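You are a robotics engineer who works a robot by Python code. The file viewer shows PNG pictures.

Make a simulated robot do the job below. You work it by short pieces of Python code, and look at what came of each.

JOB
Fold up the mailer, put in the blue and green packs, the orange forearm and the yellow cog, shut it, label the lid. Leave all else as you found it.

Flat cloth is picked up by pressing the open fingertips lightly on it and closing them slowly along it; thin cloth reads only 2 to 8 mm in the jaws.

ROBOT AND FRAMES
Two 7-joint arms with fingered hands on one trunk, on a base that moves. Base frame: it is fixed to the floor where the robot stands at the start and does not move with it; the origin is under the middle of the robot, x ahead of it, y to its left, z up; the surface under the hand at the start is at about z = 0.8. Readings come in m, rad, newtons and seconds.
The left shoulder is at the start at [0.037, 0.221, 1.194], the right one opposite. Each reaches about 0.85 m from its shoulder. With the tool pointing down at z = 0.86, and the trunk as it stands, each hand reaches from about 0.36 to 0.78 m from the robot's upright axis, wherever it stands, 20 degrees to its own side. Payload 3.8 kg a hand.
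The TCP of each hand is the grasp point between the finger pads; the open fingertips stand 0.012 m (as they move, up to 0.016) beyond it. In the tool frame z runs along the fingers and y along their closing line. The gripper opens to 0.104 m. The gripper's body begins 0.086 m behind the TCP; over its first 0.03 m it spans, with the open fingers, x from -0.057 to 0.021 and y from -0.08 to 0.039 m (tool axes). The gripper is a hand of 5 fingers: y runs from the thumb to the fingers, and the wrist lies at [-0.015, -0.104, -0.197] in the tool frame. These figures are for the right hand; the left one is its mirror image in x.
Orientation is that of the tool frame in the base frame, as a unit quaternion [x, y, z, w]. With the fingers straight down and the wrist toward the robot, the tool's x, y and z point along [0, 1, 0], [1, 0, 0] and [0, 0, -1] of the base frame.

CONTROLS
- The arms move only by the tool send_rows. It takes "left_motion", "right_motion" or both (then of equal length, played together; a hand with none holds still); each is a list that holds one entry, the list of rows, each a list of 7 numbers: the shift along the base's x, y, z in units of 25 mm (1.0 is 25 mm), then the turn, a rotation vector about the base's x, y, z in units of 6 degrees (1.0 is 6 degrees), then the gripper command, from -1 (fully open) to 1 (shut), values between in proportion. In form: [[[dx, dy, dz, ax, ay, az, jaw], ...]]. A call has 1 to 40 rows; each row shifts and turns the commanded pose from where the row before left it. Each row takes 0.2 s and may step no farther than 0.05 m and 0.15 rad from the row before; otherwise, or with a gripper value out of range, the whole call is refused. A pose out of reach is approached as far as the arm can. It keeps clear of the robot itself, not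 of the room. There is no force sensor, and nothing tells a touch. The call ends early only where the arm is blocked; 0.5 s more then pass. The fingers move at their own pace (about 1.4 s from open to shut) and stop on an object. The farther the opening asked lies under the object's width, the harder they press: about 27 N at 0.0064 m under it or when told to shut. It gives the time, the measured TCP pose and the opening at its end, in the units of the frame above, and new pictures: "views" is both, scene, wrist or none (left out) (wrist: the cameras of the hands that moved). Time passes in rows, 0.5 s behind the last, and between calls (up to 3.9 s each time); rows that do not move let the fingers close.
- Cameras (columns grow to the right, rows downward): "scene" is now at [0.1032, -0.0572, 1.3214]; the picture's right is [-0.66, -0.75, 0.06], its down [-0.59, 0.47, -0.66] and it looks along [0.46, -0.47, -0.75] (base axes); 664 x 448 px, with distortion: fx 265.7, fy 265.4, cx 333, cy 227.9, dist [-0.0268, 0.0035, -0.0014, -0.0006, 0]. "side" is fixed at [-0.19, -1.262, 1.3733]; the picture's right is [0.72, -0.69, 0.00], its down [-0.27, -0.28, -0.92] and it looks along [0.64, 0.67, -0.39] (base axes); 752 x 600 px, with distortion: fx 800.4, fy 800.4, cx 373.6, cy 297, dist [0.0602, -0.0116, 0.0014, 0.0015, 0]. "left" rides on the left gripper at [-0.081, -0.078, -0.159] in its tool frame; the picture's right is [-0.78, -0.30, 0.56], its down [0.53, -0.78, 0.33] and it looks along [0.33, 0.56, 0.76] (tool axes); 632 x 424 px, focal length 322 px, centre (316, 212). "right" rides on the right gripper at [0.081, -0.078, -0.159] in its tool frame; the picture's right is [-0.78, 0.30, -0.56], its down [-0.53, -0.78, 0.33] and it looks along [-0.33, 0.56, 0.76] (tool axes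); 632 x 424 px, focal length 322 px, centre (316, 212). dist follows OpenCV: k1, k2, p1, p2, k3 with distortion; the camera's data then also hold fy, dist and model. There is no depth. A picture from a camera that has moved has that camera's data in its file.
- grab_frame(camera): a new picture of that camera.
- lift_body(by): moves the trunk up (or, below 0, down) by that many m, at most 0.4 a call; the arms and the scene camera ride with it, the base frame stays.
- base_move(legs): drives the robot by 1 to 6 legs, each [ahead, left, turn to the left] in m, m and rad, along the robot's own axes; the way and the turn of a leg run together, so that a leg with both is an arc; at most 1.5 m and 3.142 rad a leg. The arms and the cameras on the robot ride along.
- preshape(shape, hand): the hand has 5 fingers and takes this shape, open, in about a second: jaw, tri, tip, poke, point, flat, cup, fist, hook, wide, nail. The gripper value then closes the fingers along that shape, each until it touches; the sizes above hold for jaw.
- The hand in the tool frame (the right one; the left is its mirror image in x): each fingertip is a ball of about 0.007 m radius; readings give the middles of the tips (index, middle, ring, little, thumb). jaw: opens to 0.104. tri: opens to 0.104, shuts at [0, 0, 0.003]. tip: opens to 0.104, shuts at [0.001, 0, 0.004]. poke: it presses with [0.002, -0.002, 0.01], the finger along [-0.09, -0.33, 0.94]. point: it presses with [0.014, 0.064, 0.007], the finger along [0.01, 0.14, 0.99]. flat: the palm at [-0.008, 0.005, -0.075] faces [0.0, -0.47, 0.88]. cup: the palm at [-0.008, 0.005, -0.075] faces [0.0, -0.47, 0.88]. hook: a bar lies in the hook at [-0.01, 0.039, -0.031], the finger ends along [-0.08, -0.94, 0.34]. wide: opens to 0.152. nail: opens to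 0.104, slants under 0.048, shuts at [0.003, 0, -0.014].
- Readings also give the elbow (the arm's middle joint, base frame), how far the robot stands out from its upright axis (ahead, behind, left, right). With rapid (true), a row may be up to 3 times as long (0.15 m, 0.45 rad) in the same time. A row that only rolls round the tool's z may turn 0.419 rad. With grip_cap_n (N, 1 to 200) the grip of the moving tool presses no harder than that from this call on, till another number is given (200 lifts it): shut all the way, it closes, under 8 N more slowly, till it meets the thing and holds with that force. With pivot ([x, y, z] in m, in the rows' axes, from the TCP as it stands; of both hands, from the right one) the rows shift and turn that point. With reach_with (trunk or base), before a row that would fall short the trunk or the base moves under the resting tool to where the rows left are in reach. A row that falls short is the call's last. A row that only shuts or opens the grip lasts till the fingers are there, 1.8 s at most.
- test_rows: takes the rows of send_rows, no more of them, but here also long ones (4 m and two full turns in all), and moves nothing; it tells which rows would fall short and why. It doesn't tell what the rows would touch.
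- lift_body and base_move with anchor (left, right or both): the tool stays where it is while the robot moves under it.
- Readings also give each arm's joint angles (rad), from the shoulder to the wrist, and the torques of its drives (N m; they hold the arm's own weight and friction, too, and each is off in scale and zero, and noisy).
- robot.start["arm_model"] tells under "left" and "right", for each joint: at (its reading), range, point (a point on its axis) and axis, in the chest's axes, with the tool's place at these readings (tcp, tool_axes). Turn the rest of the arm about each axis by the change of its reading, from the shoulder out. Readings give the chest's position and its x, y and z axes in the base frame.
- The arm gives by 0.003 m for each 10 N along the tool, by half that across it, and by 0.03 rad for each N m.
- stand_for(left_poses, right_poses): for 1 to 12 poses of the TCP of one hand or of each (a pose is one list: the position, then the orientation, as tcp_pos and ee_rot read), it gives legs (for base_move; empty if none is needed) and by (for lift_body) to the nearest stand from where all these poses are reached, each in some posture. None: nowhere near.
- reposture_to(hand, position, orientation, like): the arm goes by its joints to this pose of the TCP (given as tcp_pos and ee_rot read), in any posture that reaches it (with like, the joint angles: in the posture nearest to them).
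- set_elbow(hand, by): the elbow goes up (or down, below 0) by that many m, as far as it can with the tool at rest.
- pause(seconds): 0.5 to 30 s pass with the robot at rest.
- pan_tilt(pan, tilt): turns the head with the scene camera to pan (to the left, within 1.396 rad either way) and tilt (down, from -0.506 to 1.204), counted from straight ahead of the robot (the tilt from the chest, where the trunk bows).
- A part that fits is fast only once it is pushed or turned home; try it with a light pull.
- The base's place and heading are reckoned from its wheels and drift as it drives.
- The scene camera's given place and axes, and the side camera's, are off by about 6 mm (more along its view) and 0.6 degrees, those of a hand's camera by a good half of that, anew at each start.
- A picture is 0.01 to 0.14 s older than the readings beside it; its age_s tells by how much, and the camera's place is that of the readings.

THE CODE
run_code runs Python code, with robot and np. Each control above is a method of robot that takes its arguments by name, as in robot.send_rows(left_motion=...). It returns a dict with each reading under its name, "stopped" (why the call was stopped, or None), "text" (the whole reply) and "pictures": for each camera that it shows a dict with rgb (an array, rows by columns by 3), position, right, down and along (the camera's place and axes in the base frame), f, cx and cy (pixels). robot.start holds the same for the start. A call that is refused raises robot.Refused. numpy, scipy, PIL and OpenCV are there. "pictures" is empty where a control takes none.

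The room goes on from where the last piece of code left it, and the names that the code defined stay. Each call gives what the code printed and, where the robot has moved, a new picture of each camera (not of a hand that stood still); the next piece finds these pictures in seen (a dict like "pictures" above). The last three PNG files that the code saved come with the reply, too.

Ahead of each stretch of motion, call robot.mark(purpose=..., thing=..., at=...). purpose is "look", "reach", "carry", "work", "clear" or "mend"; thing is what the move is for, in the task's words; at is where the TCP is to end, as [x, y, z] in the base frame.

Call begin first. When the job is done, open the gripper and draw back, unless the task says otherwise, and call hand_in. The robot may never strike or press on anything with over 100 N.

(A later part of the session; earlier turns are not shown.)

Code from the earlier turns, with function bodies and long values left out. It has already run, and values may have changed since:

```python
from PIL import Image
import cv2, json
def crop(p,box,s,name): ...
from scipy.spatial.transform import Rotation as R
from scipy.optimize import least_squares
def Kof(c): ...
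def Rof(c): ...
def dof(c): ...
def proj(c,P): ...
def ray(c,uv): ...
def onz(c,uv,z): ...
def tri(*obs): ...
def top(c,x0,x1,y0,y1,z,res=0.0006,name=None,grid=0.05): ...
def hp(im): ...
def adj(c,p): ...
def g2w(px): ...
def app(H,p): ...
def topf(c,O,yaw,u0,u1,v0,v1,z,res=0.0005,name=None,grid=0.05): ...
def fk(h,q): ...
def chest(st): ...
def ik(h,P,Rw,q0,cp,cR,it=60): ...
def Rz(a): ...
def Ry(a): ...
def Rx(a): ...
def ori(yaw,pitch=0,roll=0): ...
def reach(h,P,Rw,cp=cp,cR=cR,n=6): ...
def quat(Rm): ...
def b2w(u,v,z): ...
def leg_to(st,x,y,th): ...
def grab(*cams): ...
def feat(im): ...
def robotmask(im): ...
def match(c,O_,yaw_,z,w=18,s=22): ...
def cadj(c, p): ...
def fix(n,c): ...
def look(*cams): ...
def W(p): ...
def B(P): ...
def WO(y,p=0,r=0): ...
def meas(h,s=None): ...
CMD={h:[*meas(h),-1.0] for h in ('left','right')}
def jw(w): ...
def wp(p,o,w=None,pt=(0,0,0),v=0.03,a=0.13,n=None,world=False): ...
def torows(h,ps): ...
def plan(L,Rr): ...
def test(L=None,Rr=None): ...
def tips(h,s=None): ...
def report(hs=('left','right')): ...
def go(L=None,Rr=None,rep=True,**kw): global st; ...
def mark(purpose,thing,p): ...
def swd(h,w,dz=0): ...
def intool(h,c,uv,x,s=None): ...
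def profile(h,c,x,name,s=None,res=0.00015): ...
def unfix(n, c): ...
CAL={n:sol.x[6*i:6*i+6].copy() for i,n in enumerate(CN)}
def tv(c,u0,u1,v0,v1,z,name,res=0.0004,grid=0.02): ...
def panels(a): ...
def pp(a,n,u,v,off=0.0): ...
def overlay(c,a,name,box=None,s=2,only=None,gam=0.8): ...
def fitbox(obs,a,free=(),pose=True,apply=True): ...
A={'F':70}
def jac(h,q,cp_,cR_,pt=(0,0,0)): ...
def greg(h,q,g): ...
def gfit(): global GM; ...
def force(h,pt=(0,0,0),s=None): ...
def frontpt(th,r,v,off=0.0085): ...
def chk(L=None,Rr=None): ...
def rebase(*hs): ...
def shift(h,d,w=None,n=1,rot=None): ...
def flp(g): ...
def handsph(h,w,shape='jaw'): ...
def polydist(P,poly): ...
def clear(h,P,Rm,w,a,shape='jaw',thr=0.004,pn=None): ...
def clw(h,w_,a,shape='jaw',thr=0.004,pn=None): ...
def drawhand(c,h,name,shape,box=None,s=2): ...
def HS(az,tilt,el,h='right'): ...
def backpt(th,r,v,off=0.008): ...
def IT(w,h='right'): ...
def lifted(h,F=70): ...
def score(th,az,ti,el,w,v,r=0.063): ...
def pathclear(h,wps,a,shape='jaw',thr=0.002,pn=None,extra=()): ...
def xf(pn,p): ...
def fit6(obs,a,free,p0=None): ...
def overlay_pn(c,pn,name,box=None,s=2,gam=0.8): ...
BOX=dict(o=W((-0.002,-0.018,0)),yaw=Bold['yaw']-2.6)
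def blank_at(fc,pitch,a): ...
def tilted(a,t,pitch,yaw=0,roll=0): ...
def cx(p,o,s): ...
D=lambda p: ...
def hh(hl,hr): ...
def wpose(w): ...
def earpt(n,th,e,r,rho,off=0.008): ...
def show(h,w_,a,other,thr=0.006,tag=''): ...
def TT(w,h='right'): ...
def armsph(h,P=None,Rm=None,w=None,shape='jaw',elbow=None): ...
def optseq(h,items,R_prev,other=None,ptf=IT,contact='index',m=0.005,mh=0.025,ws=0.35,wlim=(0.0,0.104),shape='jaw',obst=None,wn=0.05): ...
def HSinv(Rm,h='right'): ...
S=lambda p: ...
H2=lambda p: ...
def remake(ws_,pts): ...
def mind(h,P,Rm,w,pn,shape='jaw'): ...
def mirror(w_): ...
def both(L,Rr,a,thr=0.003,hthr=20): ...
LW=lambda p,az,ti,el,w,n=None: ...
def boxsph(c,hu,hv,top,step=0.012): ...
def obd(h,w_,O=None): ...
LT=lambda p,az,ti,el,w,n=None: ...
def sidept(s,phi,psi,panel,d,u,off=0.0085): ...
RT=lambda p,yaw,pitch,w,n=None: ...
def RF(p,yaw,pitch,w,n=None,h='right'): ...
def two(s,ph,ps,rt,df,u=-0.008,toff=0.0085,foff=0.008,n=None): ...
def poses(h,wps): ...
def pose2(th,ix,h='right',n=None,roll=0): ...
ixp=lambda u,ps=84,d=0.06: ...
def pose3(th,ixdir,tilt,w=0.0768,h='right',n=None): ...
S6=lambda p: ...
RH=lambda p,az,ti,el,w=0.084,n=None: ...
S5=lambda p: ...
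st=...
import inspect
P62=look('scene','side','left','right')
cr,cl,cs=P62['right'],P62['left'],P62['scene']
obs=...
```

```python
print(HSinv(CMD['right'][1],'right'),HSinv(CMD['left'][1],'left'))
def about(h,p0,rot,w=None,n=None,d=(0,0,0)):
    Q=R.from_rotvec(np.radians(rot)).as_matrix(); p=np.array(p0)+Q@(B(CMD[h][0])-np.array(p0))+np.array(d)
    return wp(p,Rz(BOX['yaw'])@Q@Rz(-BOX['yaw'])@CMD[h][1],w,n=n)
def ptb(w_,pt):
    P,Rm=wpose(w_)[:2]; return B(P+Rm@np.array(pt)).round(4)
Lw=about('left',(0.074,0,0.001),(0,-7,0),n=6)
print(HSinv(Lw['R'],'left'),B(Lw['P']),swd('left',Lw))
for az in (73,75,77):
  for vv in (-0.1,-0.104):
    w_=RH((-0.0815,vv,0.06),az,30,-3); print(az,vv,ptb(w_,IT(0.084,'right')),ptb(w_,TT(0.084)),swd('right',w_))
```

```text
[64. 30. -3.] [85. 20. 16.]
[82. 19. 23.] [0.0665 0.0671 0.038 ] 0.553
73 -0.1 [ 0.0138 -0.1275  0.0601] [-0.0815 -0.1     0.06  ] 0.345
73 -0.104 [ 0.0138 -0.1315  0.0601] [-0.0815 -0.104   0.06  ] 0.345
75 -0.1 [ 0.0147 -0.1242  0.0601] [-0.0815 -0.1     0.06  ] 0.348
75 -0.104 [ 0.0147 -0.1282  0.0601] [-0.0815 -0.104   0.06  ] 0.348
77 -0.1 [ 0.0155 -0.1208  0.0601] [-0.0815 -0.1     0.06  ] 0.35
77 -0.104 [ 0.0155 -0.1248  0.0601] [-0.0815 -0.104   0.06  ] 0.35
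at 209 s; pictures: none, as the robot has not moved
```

```python
Lw=about('left',(0.074,0,0.001),(0,-7,0),w=0,n=7)
print(CMD['left'][2], Lw['j'])
A2=dict(A,B=87,F=90,oR=89,eFR=90,eBR=90)
Lc=shift('left',(0,0,0),w=0)
cur=lambda h:(meas(h)[0],meas(h)[1],st[h+'_grip_width'])
show('left',Lc,A,cur('right'),thr=0.015,tag='now')
show('left',Lw,A2,cur('right'),thr=0.015,tag='new')
Rw=RH((-0.0815,-0.1,0.06),75,30,-3,n=7)
show('right',Rw,A2,wpose(Lw),thr=0.012)
chk([Lw],[Rw])
```

```text
1.0 1.0
now [0.071 0.067 0.039] 0.547 (210, 'thumb_tip', 'index_tip') {'table:ring_tip': 8, 'table:ring': 14, 'table:little_tip': -2, 'table:little': 4, 'B:index': -7, 'B:little': 7, 'B:index_tip': -4, 'B:ring_tip': 0, 'B:middle_tip': -6, 'B:ring': 2, 'B:middle': -4, 'B:little_tip': 5, 'B:thumb': 14, 'B:thumb_tip': 8, 'lid:index': 1, 'eBL:index': -8, 'eBL:little': 7, 'eBL:index_tip': -7, 'eBL:ring_tip': 3, 'eBL:middle_tip': -3, 'eBL:ring': 4, 'eBL:middle': -2, 'eBL:little_tip': 6, 'eBL:thumb': 11, 'eBL:thumb_tip': 4, 'flL:middle': 14, 'flL:index': -4, 'flL:palm0': 2}
new [0.066 0.067 0.038] 0.553 (209, 'thumb_tip', 'index_tip') {'table:little': 6, 'table:wrist': 9, 'table:ring_tip': 9, 'table:little_tip': 0, 'table:palm2': 13, 'B:index': -7, 'B:little': 7, 'B:index_tip': -4, 'B:ring_tip': 0, 'B:middle_tip': -6, 'B:ring': 2, 'B:middle': -4, 'B:little_tip': 5, 'B:thumb': 14, 'B:thumb_tip': 8, 'lid:index': 1, 'eBL:index': -8, 'eBL:little': 7, 'eBL:index_tip': -7, 'eBL:ring_tip': 3, 'eBL:middle_tip': -3, 'eBL:ring': 4, 'eBL:middle': -1, 'eBL:little_tip': 6, 'eBL:thumb': 11, 'eBL:thumb_tip': 4, 'flL:middle': 14, 'flL:index': -4, 'flL:palm0': 2}
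 [-0.082 -0.1    0.06 ] 0.348 (181, 'index_tip', 'index_tip') {'F:thumb': 0, 'F:thumb_tip': -2, 'eFR:thumb': 0, 'eFR:thumb_tip': 1, 'eBR:middle_tip': 11, 'eBR:index_tip': 4, 'oR:index': 11, 'oR:index_tip': -1, 'oR:middle_tip': 7, 'oR:thumb': 1, 'oR:thumb_tip': 4, 'sR:thumb': 5, 'sR:index_tip': 9, 'sR:thumb_tip': 10, 'iR:thumb': 8, 'iR:thumb_tip': 11}
7 rows: ok
at 209 s; pictures: scene, side
```

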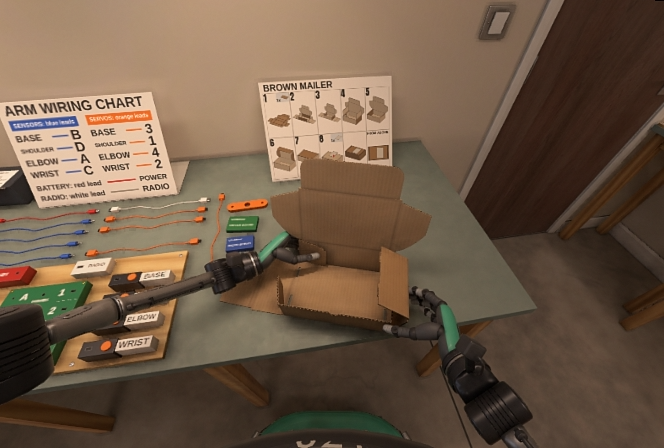

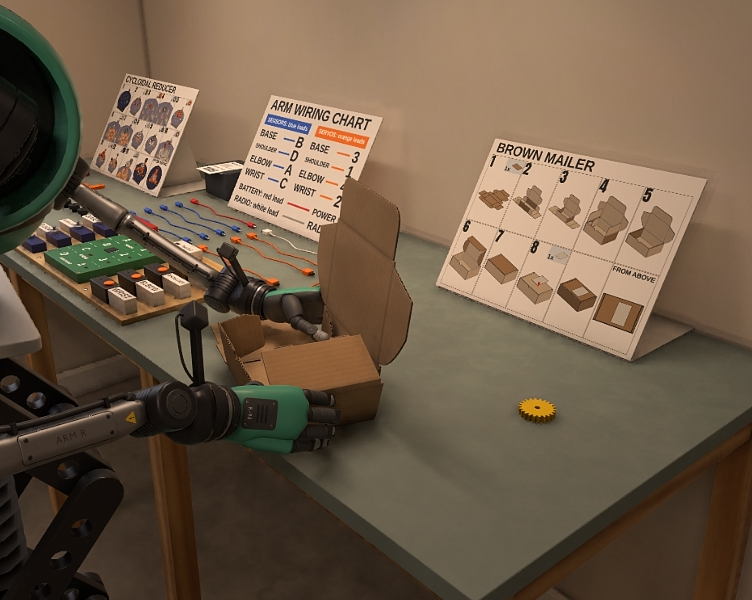

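```python
mark('work','mailer: square up front, back and right walls',Rw)
go([Lw],[Rw])
print(force('left'),force('right'))
P63=look('scene','side','left','right')
overlay(P63['right'],A2,'b.png',s=2,gam=0.7)
overlay(P63['left'],A2,'c.png',s=2,gam=0.7)
overlay(P63['scene'],A2,'a.png',box=(270,200,470,350),s=5,gam=0.7)
```

```text
left tcp [0.0691 0.0687 0.0405] err mm [2.6 1.5 2.4] deg 0.6 w 0.0097 
   index [0.0816 0.0643 0.0506] thumb [0.0622 0.0663 0.0406] elbow [-0.29  0.35  0.26] 
   q [0.698, 0.639, -1.388, 1.133, 0.354, 0.712, 1.571] tau [9.31, 2.43, 2.56, 1.41, -0.66, -0.64, -0.34]
right tcp [-0.0343 -0.1173  0.0592] err mm [-0.1 -0.8  0.1] deg 0.3 w 0.084 
   index [ 0.016  -0.1252  0.0599] thumb [-0.0817 -0.1006  0.0598] elbow [-0.43 -0.45  0.25] 
   q [-0.571, 0.677, -0.251, 2.15, -0.129, -0.241, 1.817] tau [1.95, 3.52, 2.25, 4.5, -0.28, 1.39, 0.02]
(array([-1.8,  2.8, 10.1]), array([ 1.37,  0.01, -0.32, -0.39, -0.19,  0.08, -0.14])) (array([-2.7, -1.6,  0.9]), array([-0.43, -0.79,  0.31, -0.87, -0.08,  0.22, -0.02]))
at 211 s; pictures: scene, right, left, side, b.png, c.png, a.png
```

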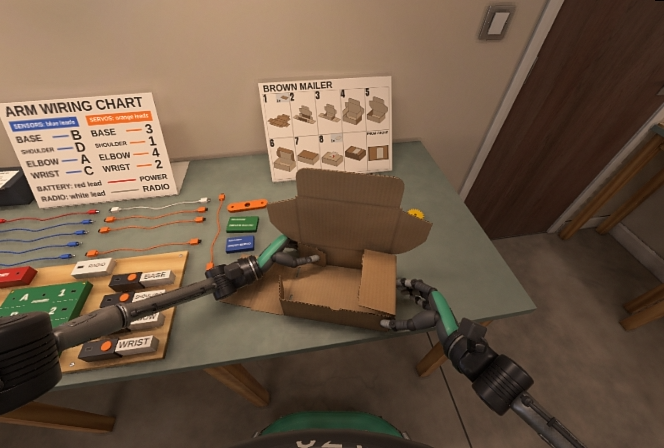

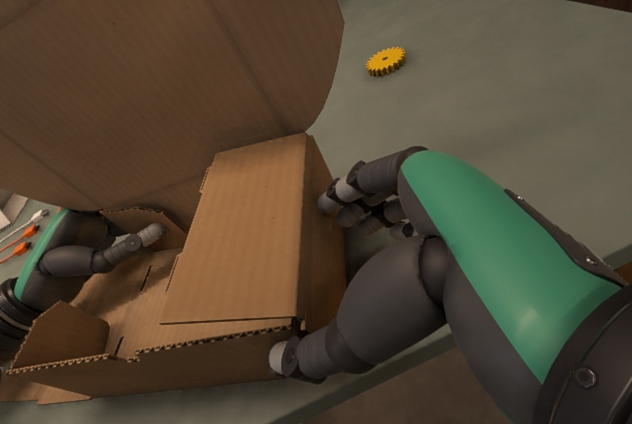

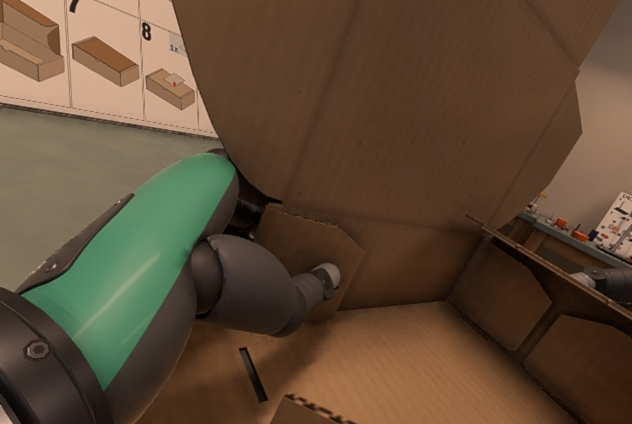

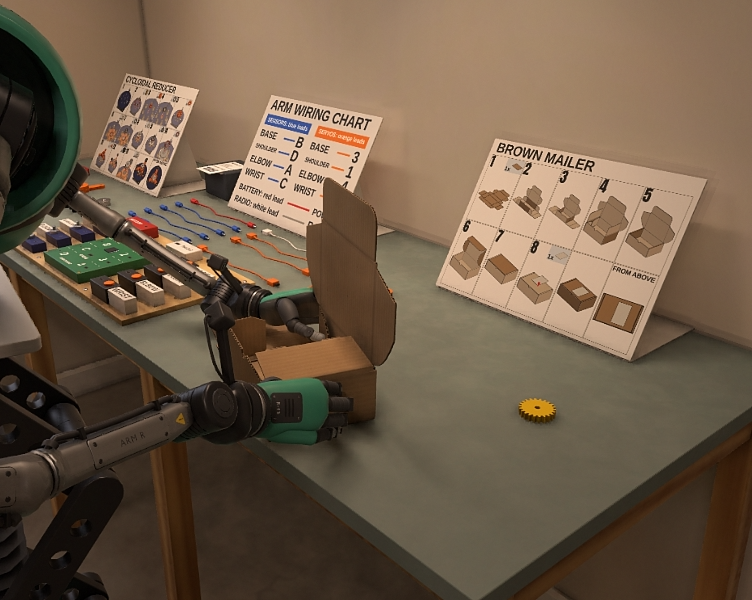

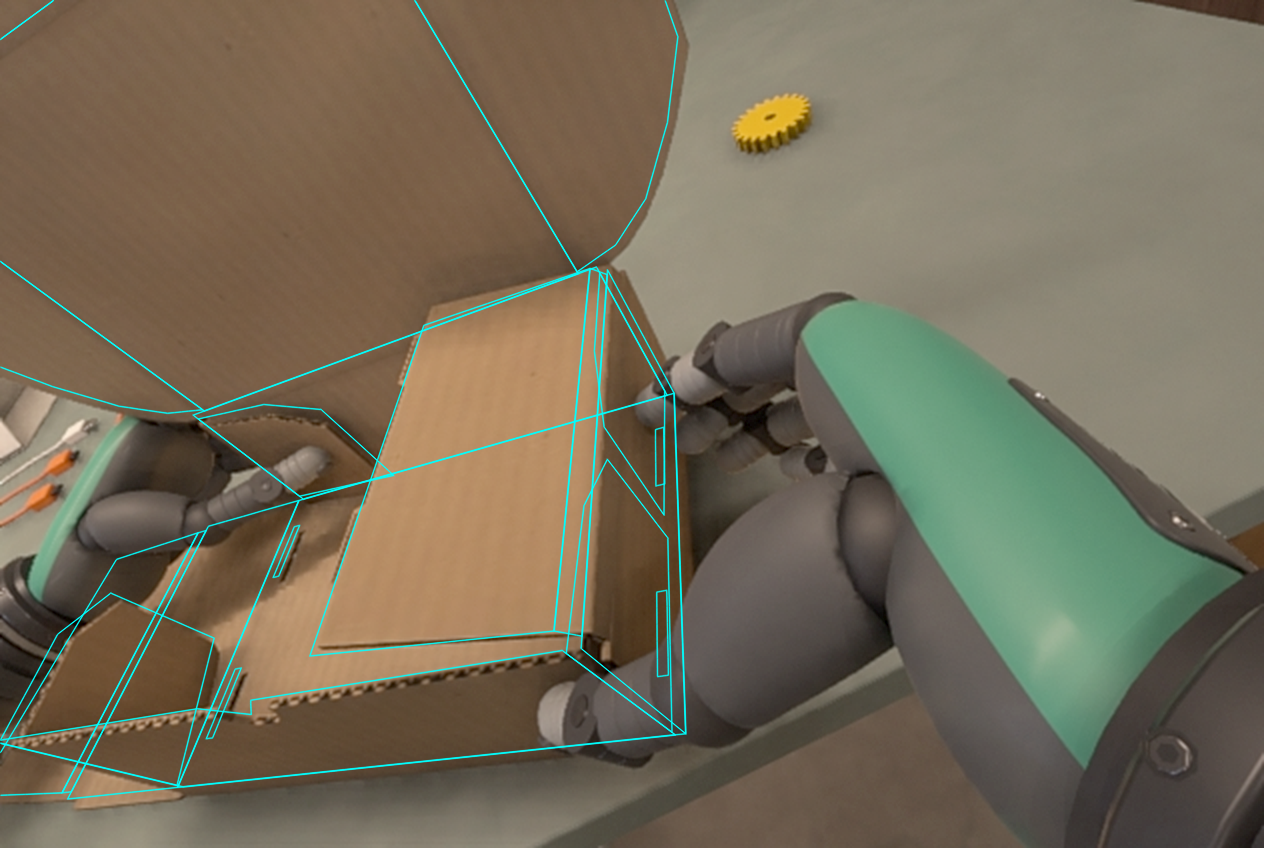

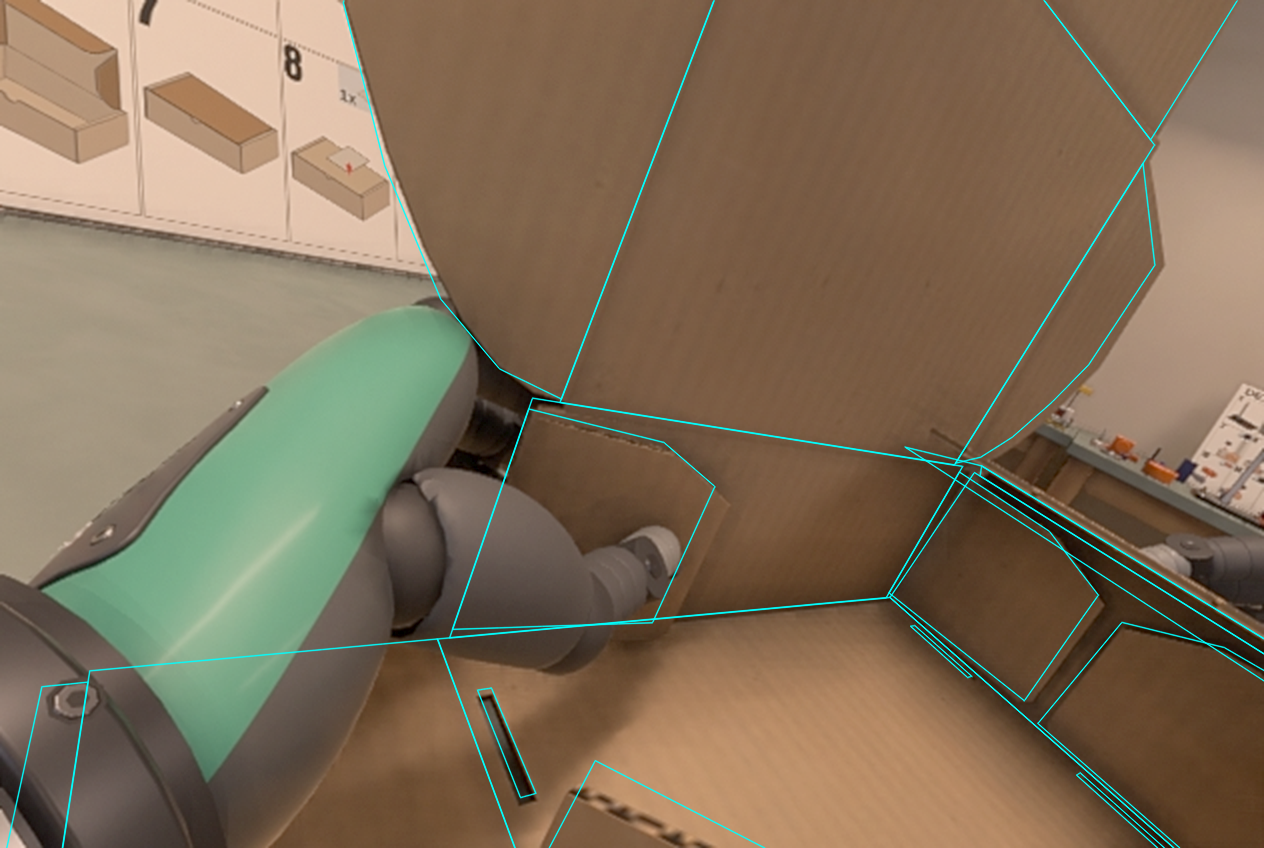

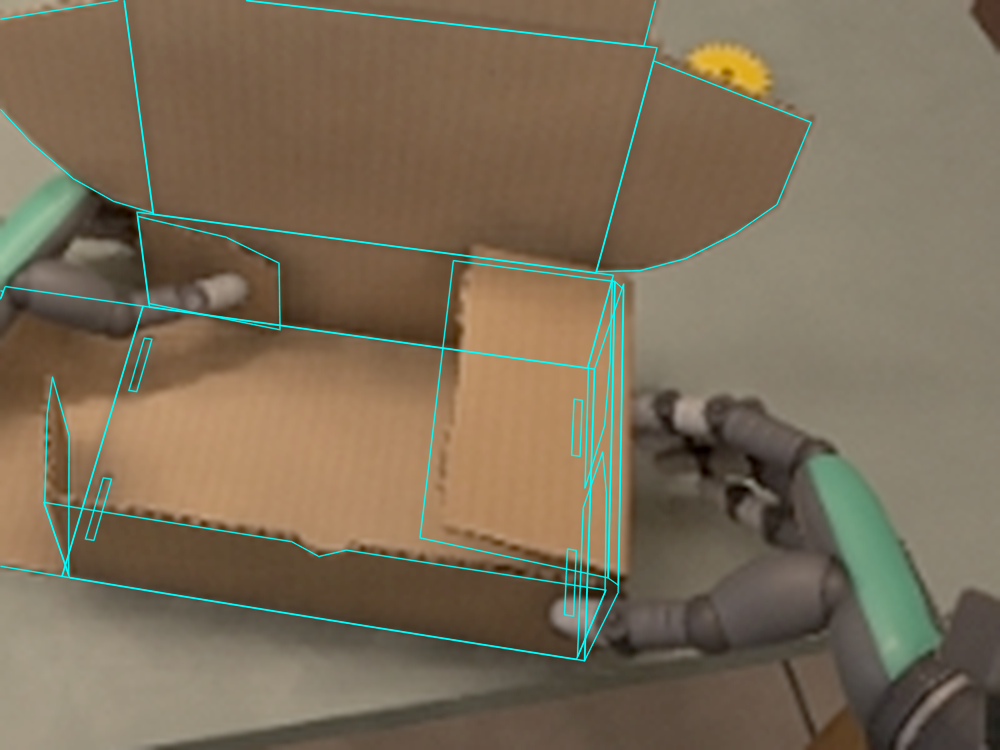

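```python
overlay(P63['right'],None,'b.png',s=2,gam=0.6)
overlay(P63['left'],None,'c.png',s=2,gam=0.6)
overlay(P63['scene'],None,'a.png',box=(270,200,470,350),s=5,gam=0.7)
```

```text
at 211 s; pictures: b.png, c.png, a.png
```

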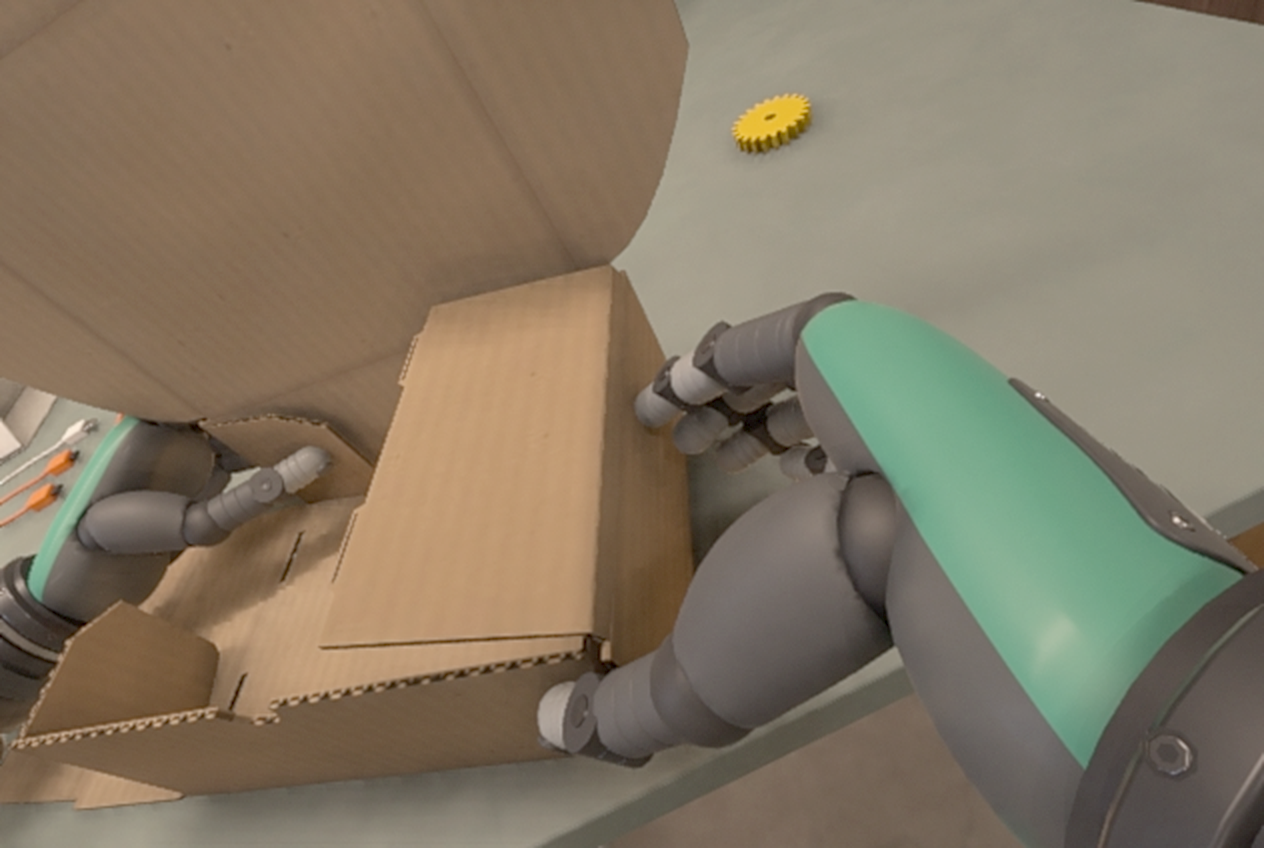

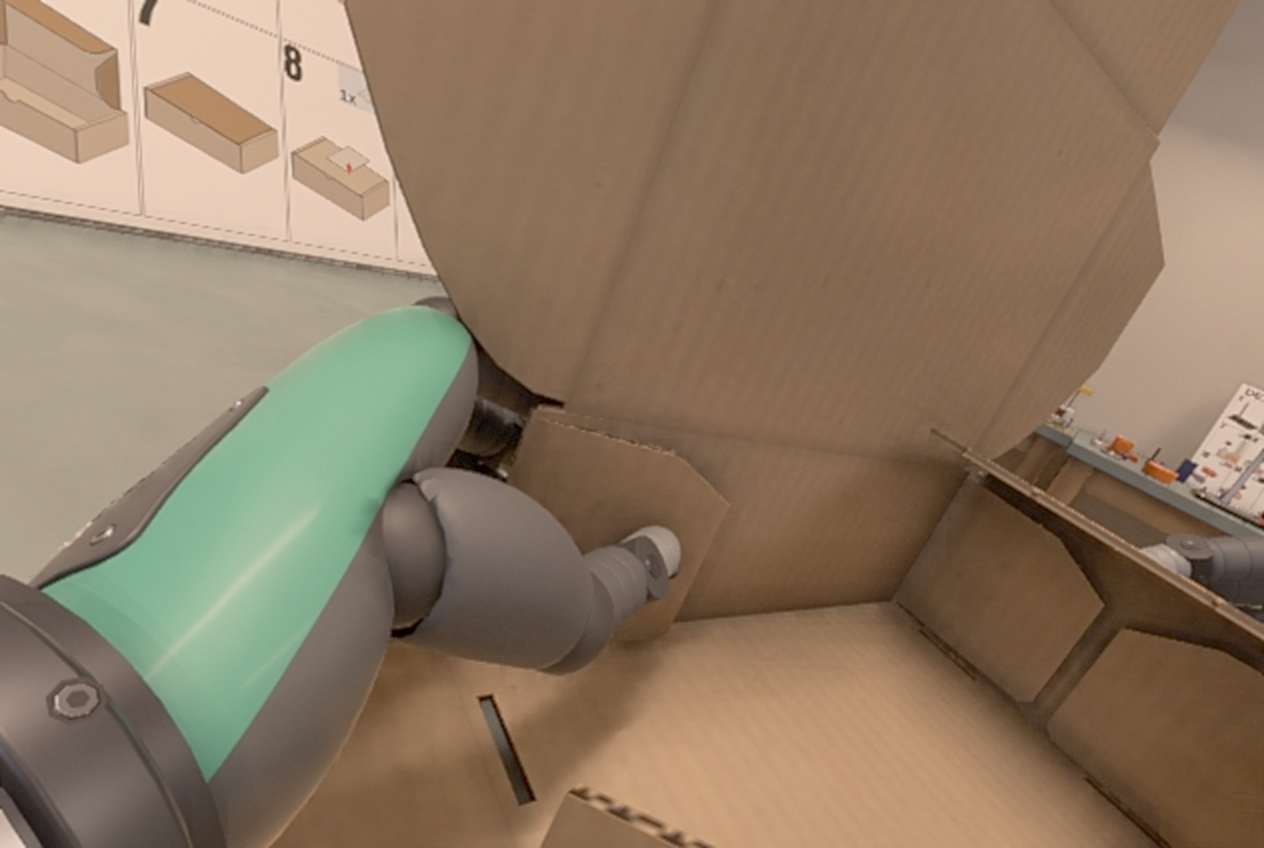

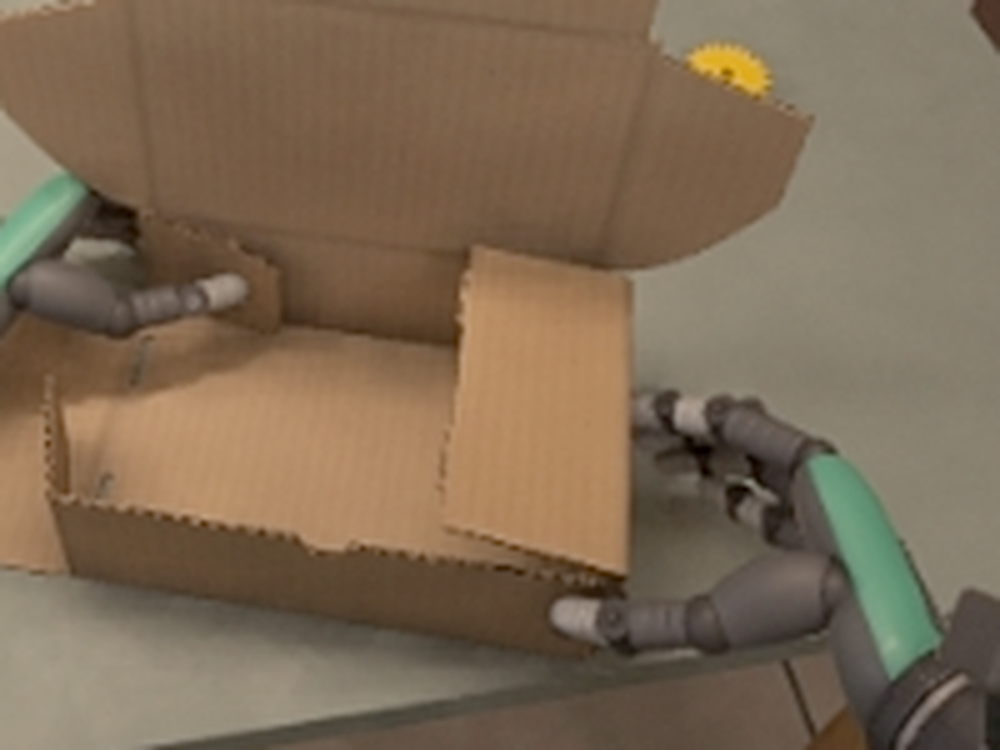

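```python
cr,cl,cs=P63['right'],P63['left'],P63['scene']
A=dict(A2)
obs=[(cr,H2((301,532)),'base',.055,.109),(cr,H2((283,580)),'base',.024,.109),(cr,H2((244,674)),'base',-.024,.109),(cr,H2((182,797)),'base',-.074,.1165),
(cr,H2((584,654)),'F',-.149,-.113),(cr,H2((15,745)),'F',-.149,.113),(cr,H2((432,307)),'iR',.068,-.272),(cr,H2((321,647)),'iR',-.068,-.272),(cr,H2((610,266)),'iR',.071,-.198),(cr,H2((586,637)),'iR',-.071,-.198),
(cl,H2((486,696)),'base',.055,.109),(cl,H2((527,802)),'base',.024,.109),(cl,H2((920,626)),'base',.055,-.109),(cl,H2((975,677)),'base',.024,-.109),(cl,H2((1086,778)),'base',-.024,-.109),
(cl,H2((1158,141)),'lid',.293,-.105),(cl,H2((562,408)),'B',.149,.105),(cl,H2((932,430)),'iR',.068,-.272),
(cl,H2((1030,703)),'eBR',.077,-.183),(cl,H2((1105,604)),'eBR',.131,-.183),(cl,H2((1047,735)),'eFR',-.077,-.183),(cl,H2((1124,628)),'eFR',-.131,-.183),
(cs,S5((50,497)),'F',-.149,.113),(cs,S5((72,574)),'base',-.074,.1165),(cs,S5((475,247)),'iR',.068,-.272),(cs,S5((445,525)),'iR',-.068,-.272),(cs,S5((148,338)),'base',.055,.109),(cs,S5((108,475)),'base',-.024,.109),(cs,S5((812,118)),'flR',.263,-.171)]
fitbox(obs,A,free=('F','B','oR','iR','lid'))
print(BOX); report()
```

```text
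shift [-0.002  -0.0021] turn -0.01 {'F': np.float64(91.6), 'B': np.float64(87.3), 'oR': np.float64(83.9), 'iR': np.float64(87.6), 'lid': np.float64(0.9)} res [2.5 3.  2.7 3.2 7.7 9.8 0.5 3.2 1.7 2.2 4.2 6.1 1.5 1.2 0.6 3.  4.3 2.7 0.6 2.4 4.  1.6 1.2 2.  2.  2.6 1.  1.6 1.5]
{'o': array([ 0.4304, -0.4551,  0.8014]), 'yaw': np.float64(-21.08375737486095)}
left tcp [0.0711 0.0708 0.0405] err mm [2.6 1.5 2.4] deg 0.6 w 0.0097 
   index [0.0836 0.0664 0.0506] thumb [0.0642 0.0684 0.0406] elbow [-0.28  0.35  0.26] 
   q [0.698, 0.639, -1.388, 1.133, 0.354, 0.712, 1.571] tau [9.31, 2.43, 2.56, 1.41, -0.66, -0.64, -0.34]
right tcp [-0.0323 -0.1151  0.0592] err mm [-0.1 -0.8  0.1] deg 0.3 w 0.084 
   index [ 0.018  -0.123   0.0599] thumb [-0.0796 -0.0985  0.0598] elbow [-0.43 -0.45  0.25] 
   q [-0.571, 0.677, -0.251, 2.15, -0.129, -0.241, 1.817] tau [1.95, 3.52, 2.25, 4.5, -0.28, 1.39, 0.02]
at 211 s; pictures: none, as the robot has not moved
```

```python
A.update(F=89,oR=88)
def RI(p,az,ti,el,w=0.084,n=None): return wp(p,HS(az,ti,el),w,pt=IT(w,'right'),n=n)
print(HSinv(CMD['right'][1],'right'), B(CMD['right'][0]+CMD['right'][1]@np.array(IT(0.084,'right'))))
lf=cur('left')
seq=[RI((0.015,-0.1215,0.06),82,30,-3),RI((0.015,-0.1215,0.06),91,30,-3),RH((-0.05,-0.1225,0.06),90,30,-2),RH((-0.05,-0.1225,0.06),101,30,18,0.08),RH((-0.046,-0.1225,0.06),102,36,42,0.076),RH((-0.033,-0.1225,0.06),96,48,68,0.07),RH((-0.015,-0.1225,0.06),90,62,88,0.064)]
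t2=two(-1,88,92,0.06,0.058); print(t2[1:],B(t2[0]['P']))
seq.append(t2[0])
for w_ in seq:
    w=wpose(w_)[2]; show('right',w_,A,lf,thr=0.008,tag=str(ptb(w_,IT(w,'right')).round(3))+str(ptb(w_,TT(w)).round(3)))
```

```text
[75. 30. -3.] [ 0.0167 -0.1221  0.0601]
(22, np.float64(0.061)) [-0.008  -0.1271  0.0607]
[ 0.015 -0.122  0.06 ][-0.083 -0.109  0.06 ] [ 0.015 -0.122  0.06 ] 0.356 (183, 'thumb_tip', 'index_tip') {'F:thumb': 4, 'F:thumb_tip': -1, 'eFR:thumb': 4, 'eFR:thumb_tip': 0, 'eBR:index_tip': 1, 'oR:index': 8, 'oR:index_tip': -4, 'oR:middle_tip': 4, 'oR:thumb': 2, 'oR:thumb_tip': 1, 'sR:thumb': 6, 'sR:index_tip': 7, 'sR:thumb_tip': 8}
[ 0.015 -0.122  0.06 ][-0.084 -0.125  0.06 ] [ 0.015 -0.122  0.06 ] 0.373 (183, 'thumb_tip', 'index_tip') {'F:thumb_tip': 6, 'eFR:thumb_tip': 6, 'eBR:index_tip': 1, 'oR:thumb_tip': 3, 'oR:index': 8, 'oR:index_tip': -4, 'oR:middle_tip': 4, 'sR:index_tip': 7}
[ 0.049 -0.12   0.062][-0.05  -0.122  0.06 ] [-0.05  -0.122  0.06 ] 0.391 (175, 'index_tip', 'index_tip') {'eFR:thumb_tip': 1, 'eBR:middle_tip': 7, 'eBR:index_tip': 0, 'oR:thumb_tip': -4, 'oR:index': 6, 'oR:index_tip': -6, 'oR:middle_tip': 2, 'sR:index': 7, 'sR:index_tip': 5, 'sR:thumb_tip': 7}
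[ 0.033 -0.087  0.09 ][-0.05  -0.122  0.06 ] [-0.05  -0.122  0.06 ] 0.432 (151, 'index_tip', 'index_tip') {'eFR:thumb_tip': 1, 'eBR:ring_tip': -5, 'eBR:middle_tip': 7, 'eBR:ring': -5, 'eBR:middle': 5, 'eBR:little_tip': 2, 'oR:little': 7, 'oR:ring_tip': 1, 'oR:ring': -6, 'oR:middle': 6, 'oR:little_tip': -4, 'oR:thumb': 8, 'oR:thumb_tip': -4, 'sR:ring_tip': 4, 'sR:middle_tip': 7, 'sR:ring': -6, 'sR:middle': -1, 'sR:thumb_tip': 6, 'iR:index': 8, 'iR:index_tip': -1, 'iR:ring_tip': 6, 'iR:middle_tip': -6, 'iR:ring': 1, 'iR:middle': -6}
[ 0.008 -0.071  0.112][-0.046 -0.122  0.06 ] [-0.046 -0.122  0.06 ] 0.444 (147, 'index_tip', 'middle_tip') {'eFR:thumb_tip': 1, 'oR:thumb': 7, 'oR:thumb_tip': -5, 'sR:thumb': 7, 'sR:thumb_tip': 5, 'iR:ring_tip': 3, 'iR:little_tip': 3}
[-0.013 -0.059  0.113][-0.033 -0.122  0.06 ] [-0.033 -0.123  0.06 ] 0.434 (143, 'index_tip', 'ring_tip') {'eFR:thumb_tip': 1, 'oR:thumb': 5, 'oR:thumb_tip': -5, 'sR:thumb': 5, 'sR:thumb_tip': 3}
[-0.018 -0.052  0.096][-0.015 -0.122  0.06 ] [-0.015 -0.122  0.06 ] 0.423 (131, 'index_tip', 'ring_tip') {'eFR:thumb_tip': 1, 'oR:thumb': 2, 'oR:thumb_tip': -5, 'sR:thumb': 2, 'sR:thumb_tip': 2, 'iR:ring_tip': 5, 'iR:middle_tip': 2, 'iR:thumb': 8, 'iR:index_tip': 3}
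[-0.014 -0.056  0.088][-0.008 -0.127  0.061] [-0.008 -0.127  0.061] 0.423 (129, 'index_tip', 'ring_tip') {'eFR:thumb_tip': 5, 'oR:thumb': 5, 'oR:thumb_tip': 0, 'sR:thumb': 5, 'sR:thumb_tip': 4, 'iR:ring_tip': -1, 'iR:middle_tip': -5, 'iR:index_tip': -4}
at 211 s; pictures: none, as the robot has not moved
```

```python
overlay(P63['right'],None,'b.png',box=(260,290,360,390),s=9,gam=0.55)
overlay(P63['right'],A,'c.png',box=(260,110,380,390),s=3.5,gam=0.55)
overlay(P63['side'],None,'a.png',box=(200,300,420,460),s=5,gam=0.6)
```

```text
at 211 s; pictures: b.png, c.png, a.png
```

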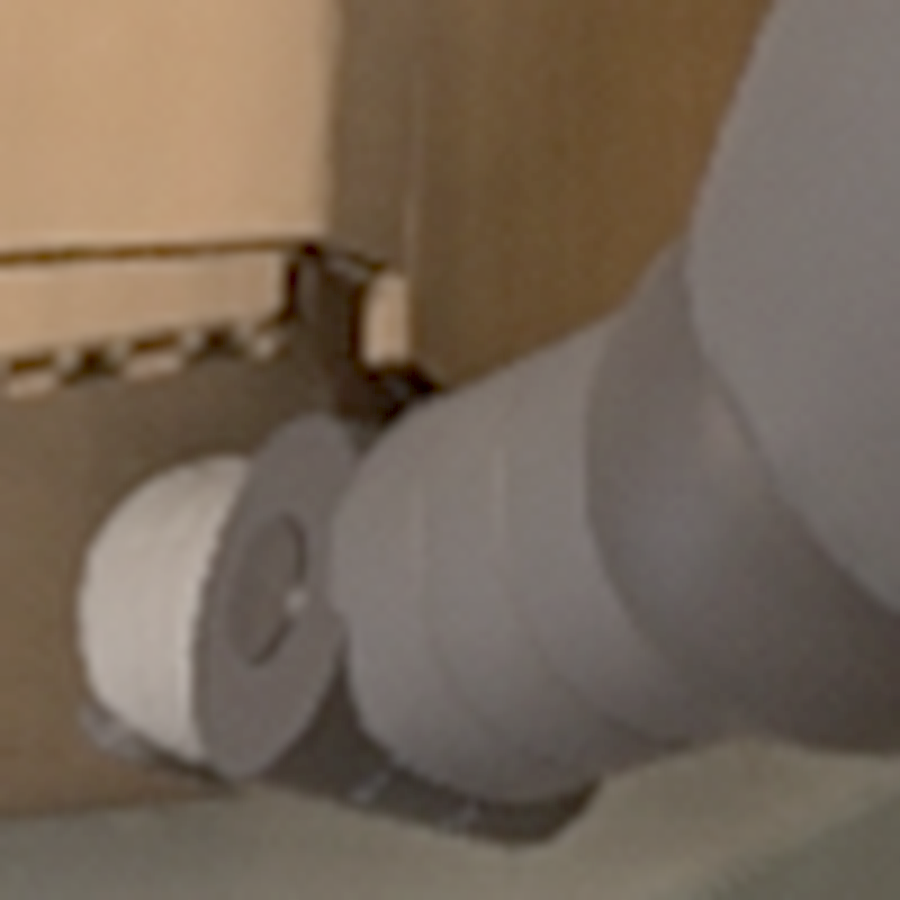

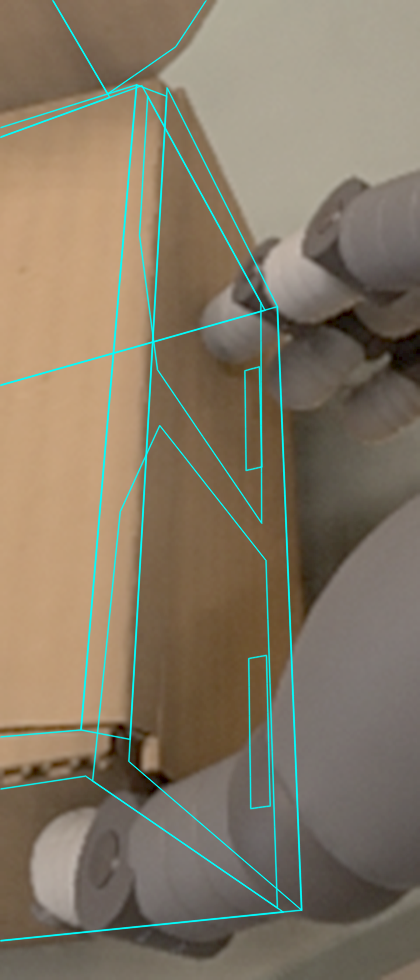

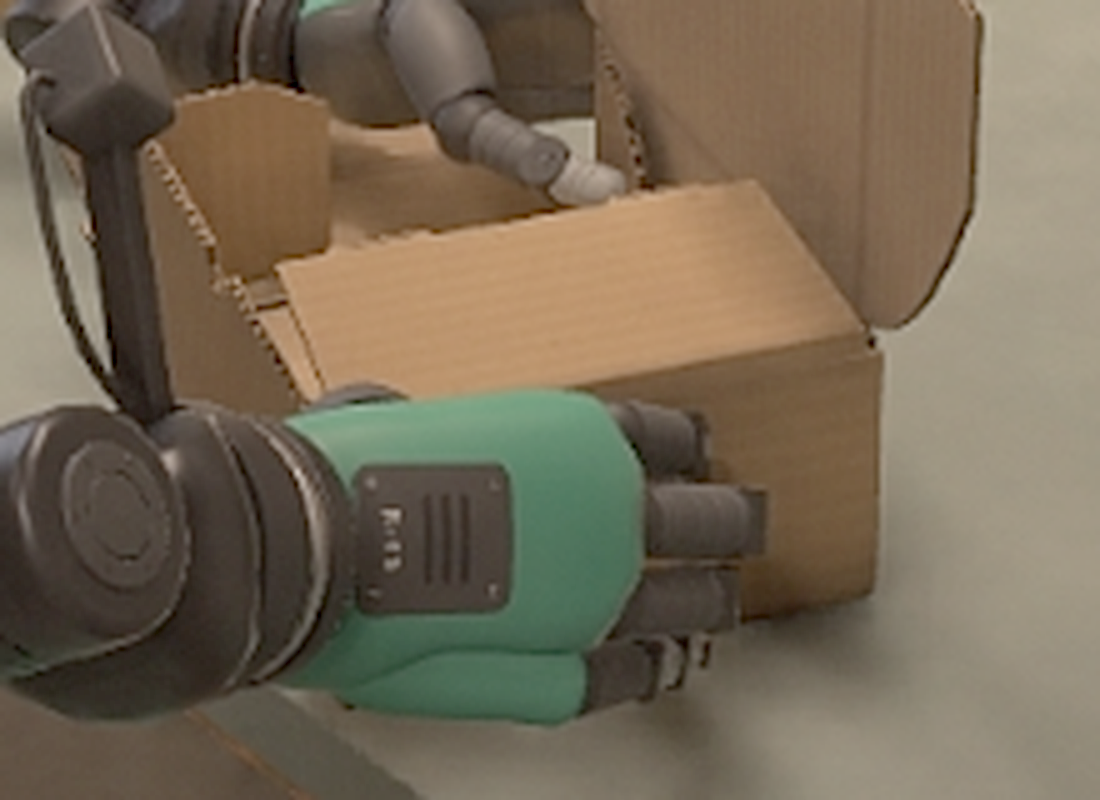

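```python
def drawtips(c,name,box=None,s=2,gam=0.7,hs=('left','right'),a=None):
    h,w=c['rgb'].shape[:2]; box=box or (0,0,w,h)
    overlay(c,a,name,box,s,gam=gam); im=np.array(Image.open(name))
    for hn in hs:
        for t in tips(hn):
            P=W(t); uv=proj(c,P); dd=(P-np.array(c['position']))@np.array(c['along'])
            if dd<0.02: continue
            cv2.circle(im,tuple(np.round((np.array(uv).ravel()+0.5-box[:2])*s-0.5).astype(int)),int(c['f']*0.007/dd*s),(255,0,0),1,cv2.LINE_AA)
    Image.fromarray(im).save(name)
drawtips(P63['right'],'b.png',s=2)
drawtips(P63['scene'],'a.png',box=(270,200,470,350),s=5)
drawtips(P63['left'],'c.png',s=2)
```

```text
at 211 s; pictures: b.png, a.png, c.png
```

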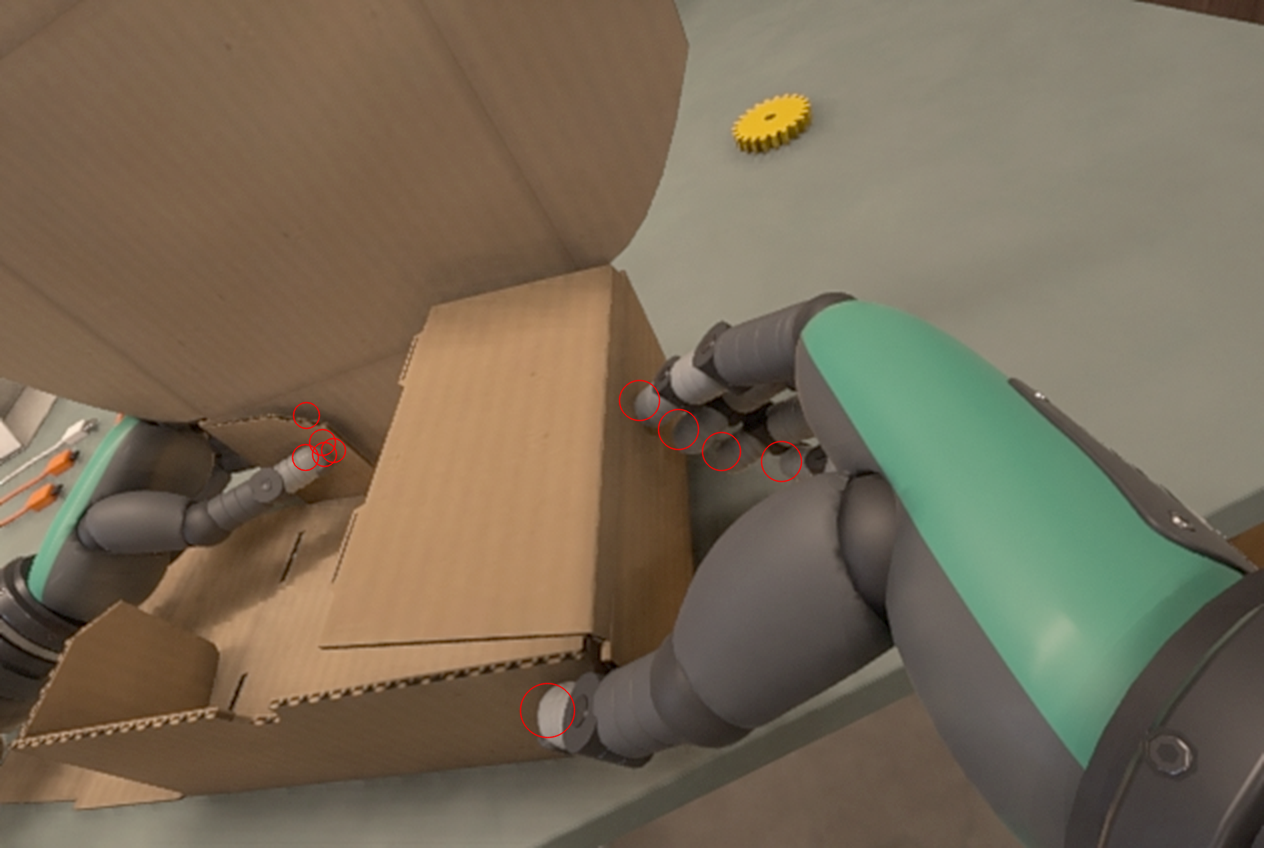

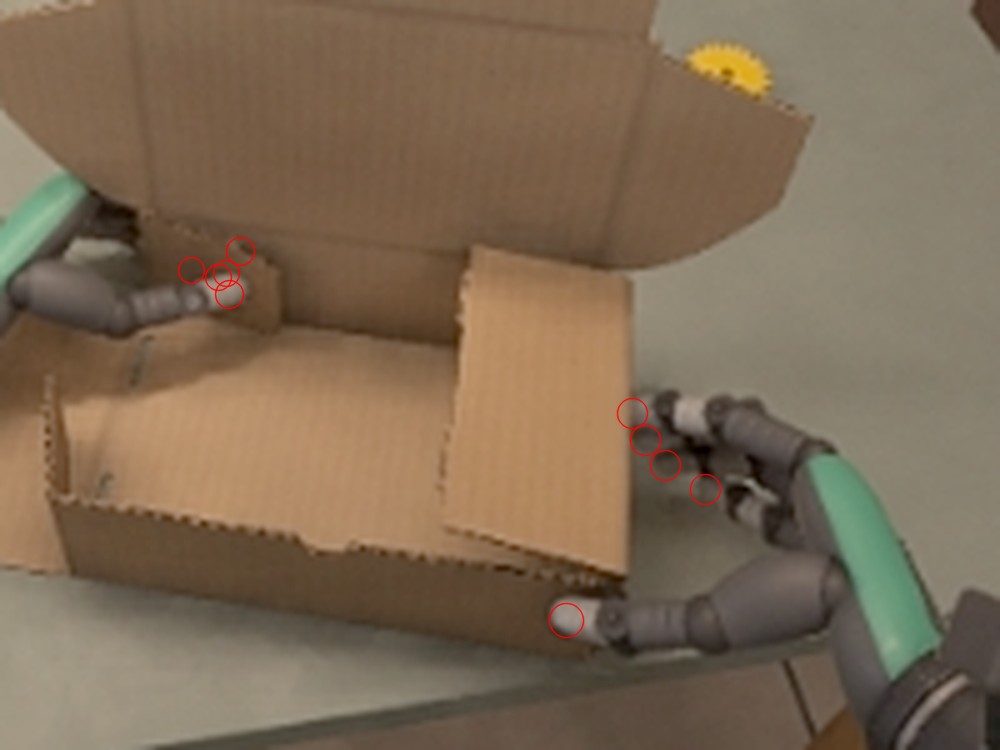

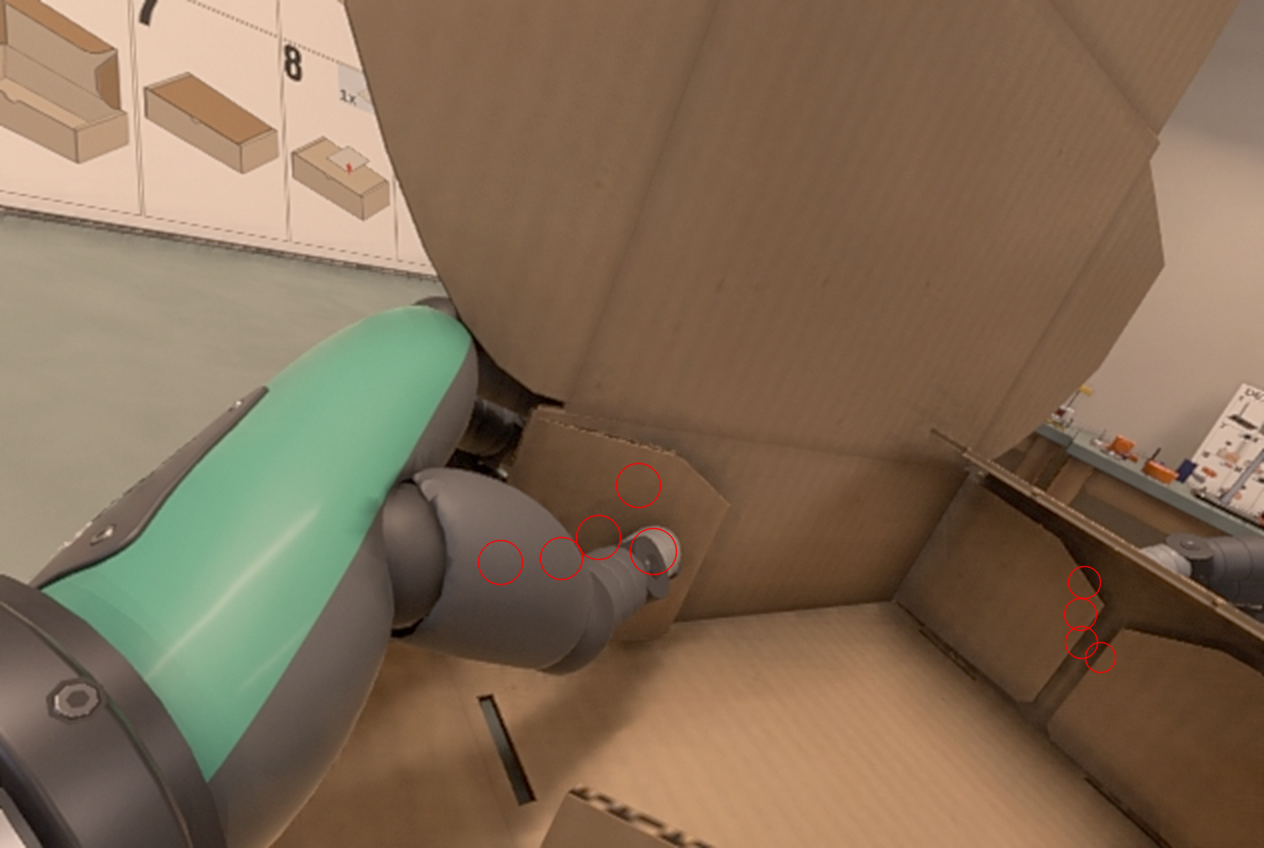

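```python
print(CAL)
tr=tips('right'); tl=tips('left')
known=[('right',H2((656,407)),W(tr[0])),('right',H2((694,435)),W(tr[1])),('right',H2((737,453)),W(tr[2])),('right',H2((565,715)),W(tr[4])),('right',H2((311,461)),W(tl[4])),
 ('left',H2((657,549)),W(tl[4])),('scene',S5((568,616)),W(tr[4])),('scene',S5((233,290)),W(tl[4]))]
names={id(cr):'right',id(cl):'left',id(cs):'scene'}
free=('F','B','oR','iR','lid'); o0,y0=BOX['o'].copy(),BOX['yaw']
def f(p):
    C={'right':cadj(cr,p[8:14]),'left':cadj(cl,p[14:20]),'scene':cadj(cs,p[20:26])}
    aa=dict(A); aa.update({k:p[3+i] for i,k in enumerate(free)}); pn=panels(aa); r=[]
    for c,uv,n,u,v in obs:
        q=(pn['T'+n]@np.array([u,v,0.001,1]))[:3]; nm=names[id(c)]
        r+=list((proj(C[nm],o0+np.array([p[0],p[1],0])+Rz(y0+p[2])@q)-np.array(uv))/(1.5 if nm!='scene' else 0.8))
    for nm,uv,P in known: r+=list((proj(C[nm],P)-np.array(uv))/(1.0 if nm!='scene' else 0.6))
    r+=list(p[8:26]/np.tile(PRI,3))
    return np.array(r)
```

```text
{'side': array([ 0.002 ,  0.0049, -0.0041,  0.0069,  0.0027,  0.    ]), 'scene': array([ 0.0038, -0.0007,  0.0093, -0.0094,  0.0014, -0.0033]), 'right': array([ 0.0016,  0.0026,  0.0015,  0.0039,  0.0042, -0.001 ]), 'left': array([-0.0011,  0.0004,  0.0001, -0.0053,  0.0036,  0.001 ])}
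at 211 s; pictures: none, as the robot has not moved
```

```python
PRI=np.array([.003,.003,.003,.005,.005,.005])
s_=least_squares(f,np.r_[0,0,0,[A[k] for k in free],np.zeros(18)],x_scale=np.r_[.01,.01,1,np.ones(5)*3,np.ones(18)*.003]); p=s_.x
print('shift',p[:2]@Rz(y0)[:2,:2],'turn',p[2],dict(zip(free,p[3:8].round(1))))
print('right',p[8:14].round(4),'left',p[14:20].round(4),'scene',p[20:26].round(4))
print(np.linalg.norm(s_.fun[:-18].reshape(-1,2),axis=1).round(1))
```

```text
shift [0.0011 0.0027] turn 0.18966821546561966 {'F': np.float64(91.5), 'B': np.float64(88.0), 'oR': np.float64(85.5), 'iR': np.float64(84.6), 'lid': np.float64(-0.3)}
right [-0.0049 -0.0016  0.0002 -0.0004  0.      0.0007] left [ 0.0001  0.0003  0.0013  0.0011 -0.0055 -0.0003] scene [-0.0015  0.0003 -0.0014 -0.0017 -0.0014 -0.    ]
[0.9 0.6 0.7 1.8 1.2 2.7 0.9 1.5 1.2 2.  0.7 1.  1.  1.  0.3 0.1 1.  0.6 1.2 1.1 2.2 0.7 0.3 1.5 1.1 1.2 0.8 0.8 0.3 1.6 1.2 1.6 0.9 1.8 1.2 1.1 0.4]
at 211 s; pictures: none, as the robot has not moved
```

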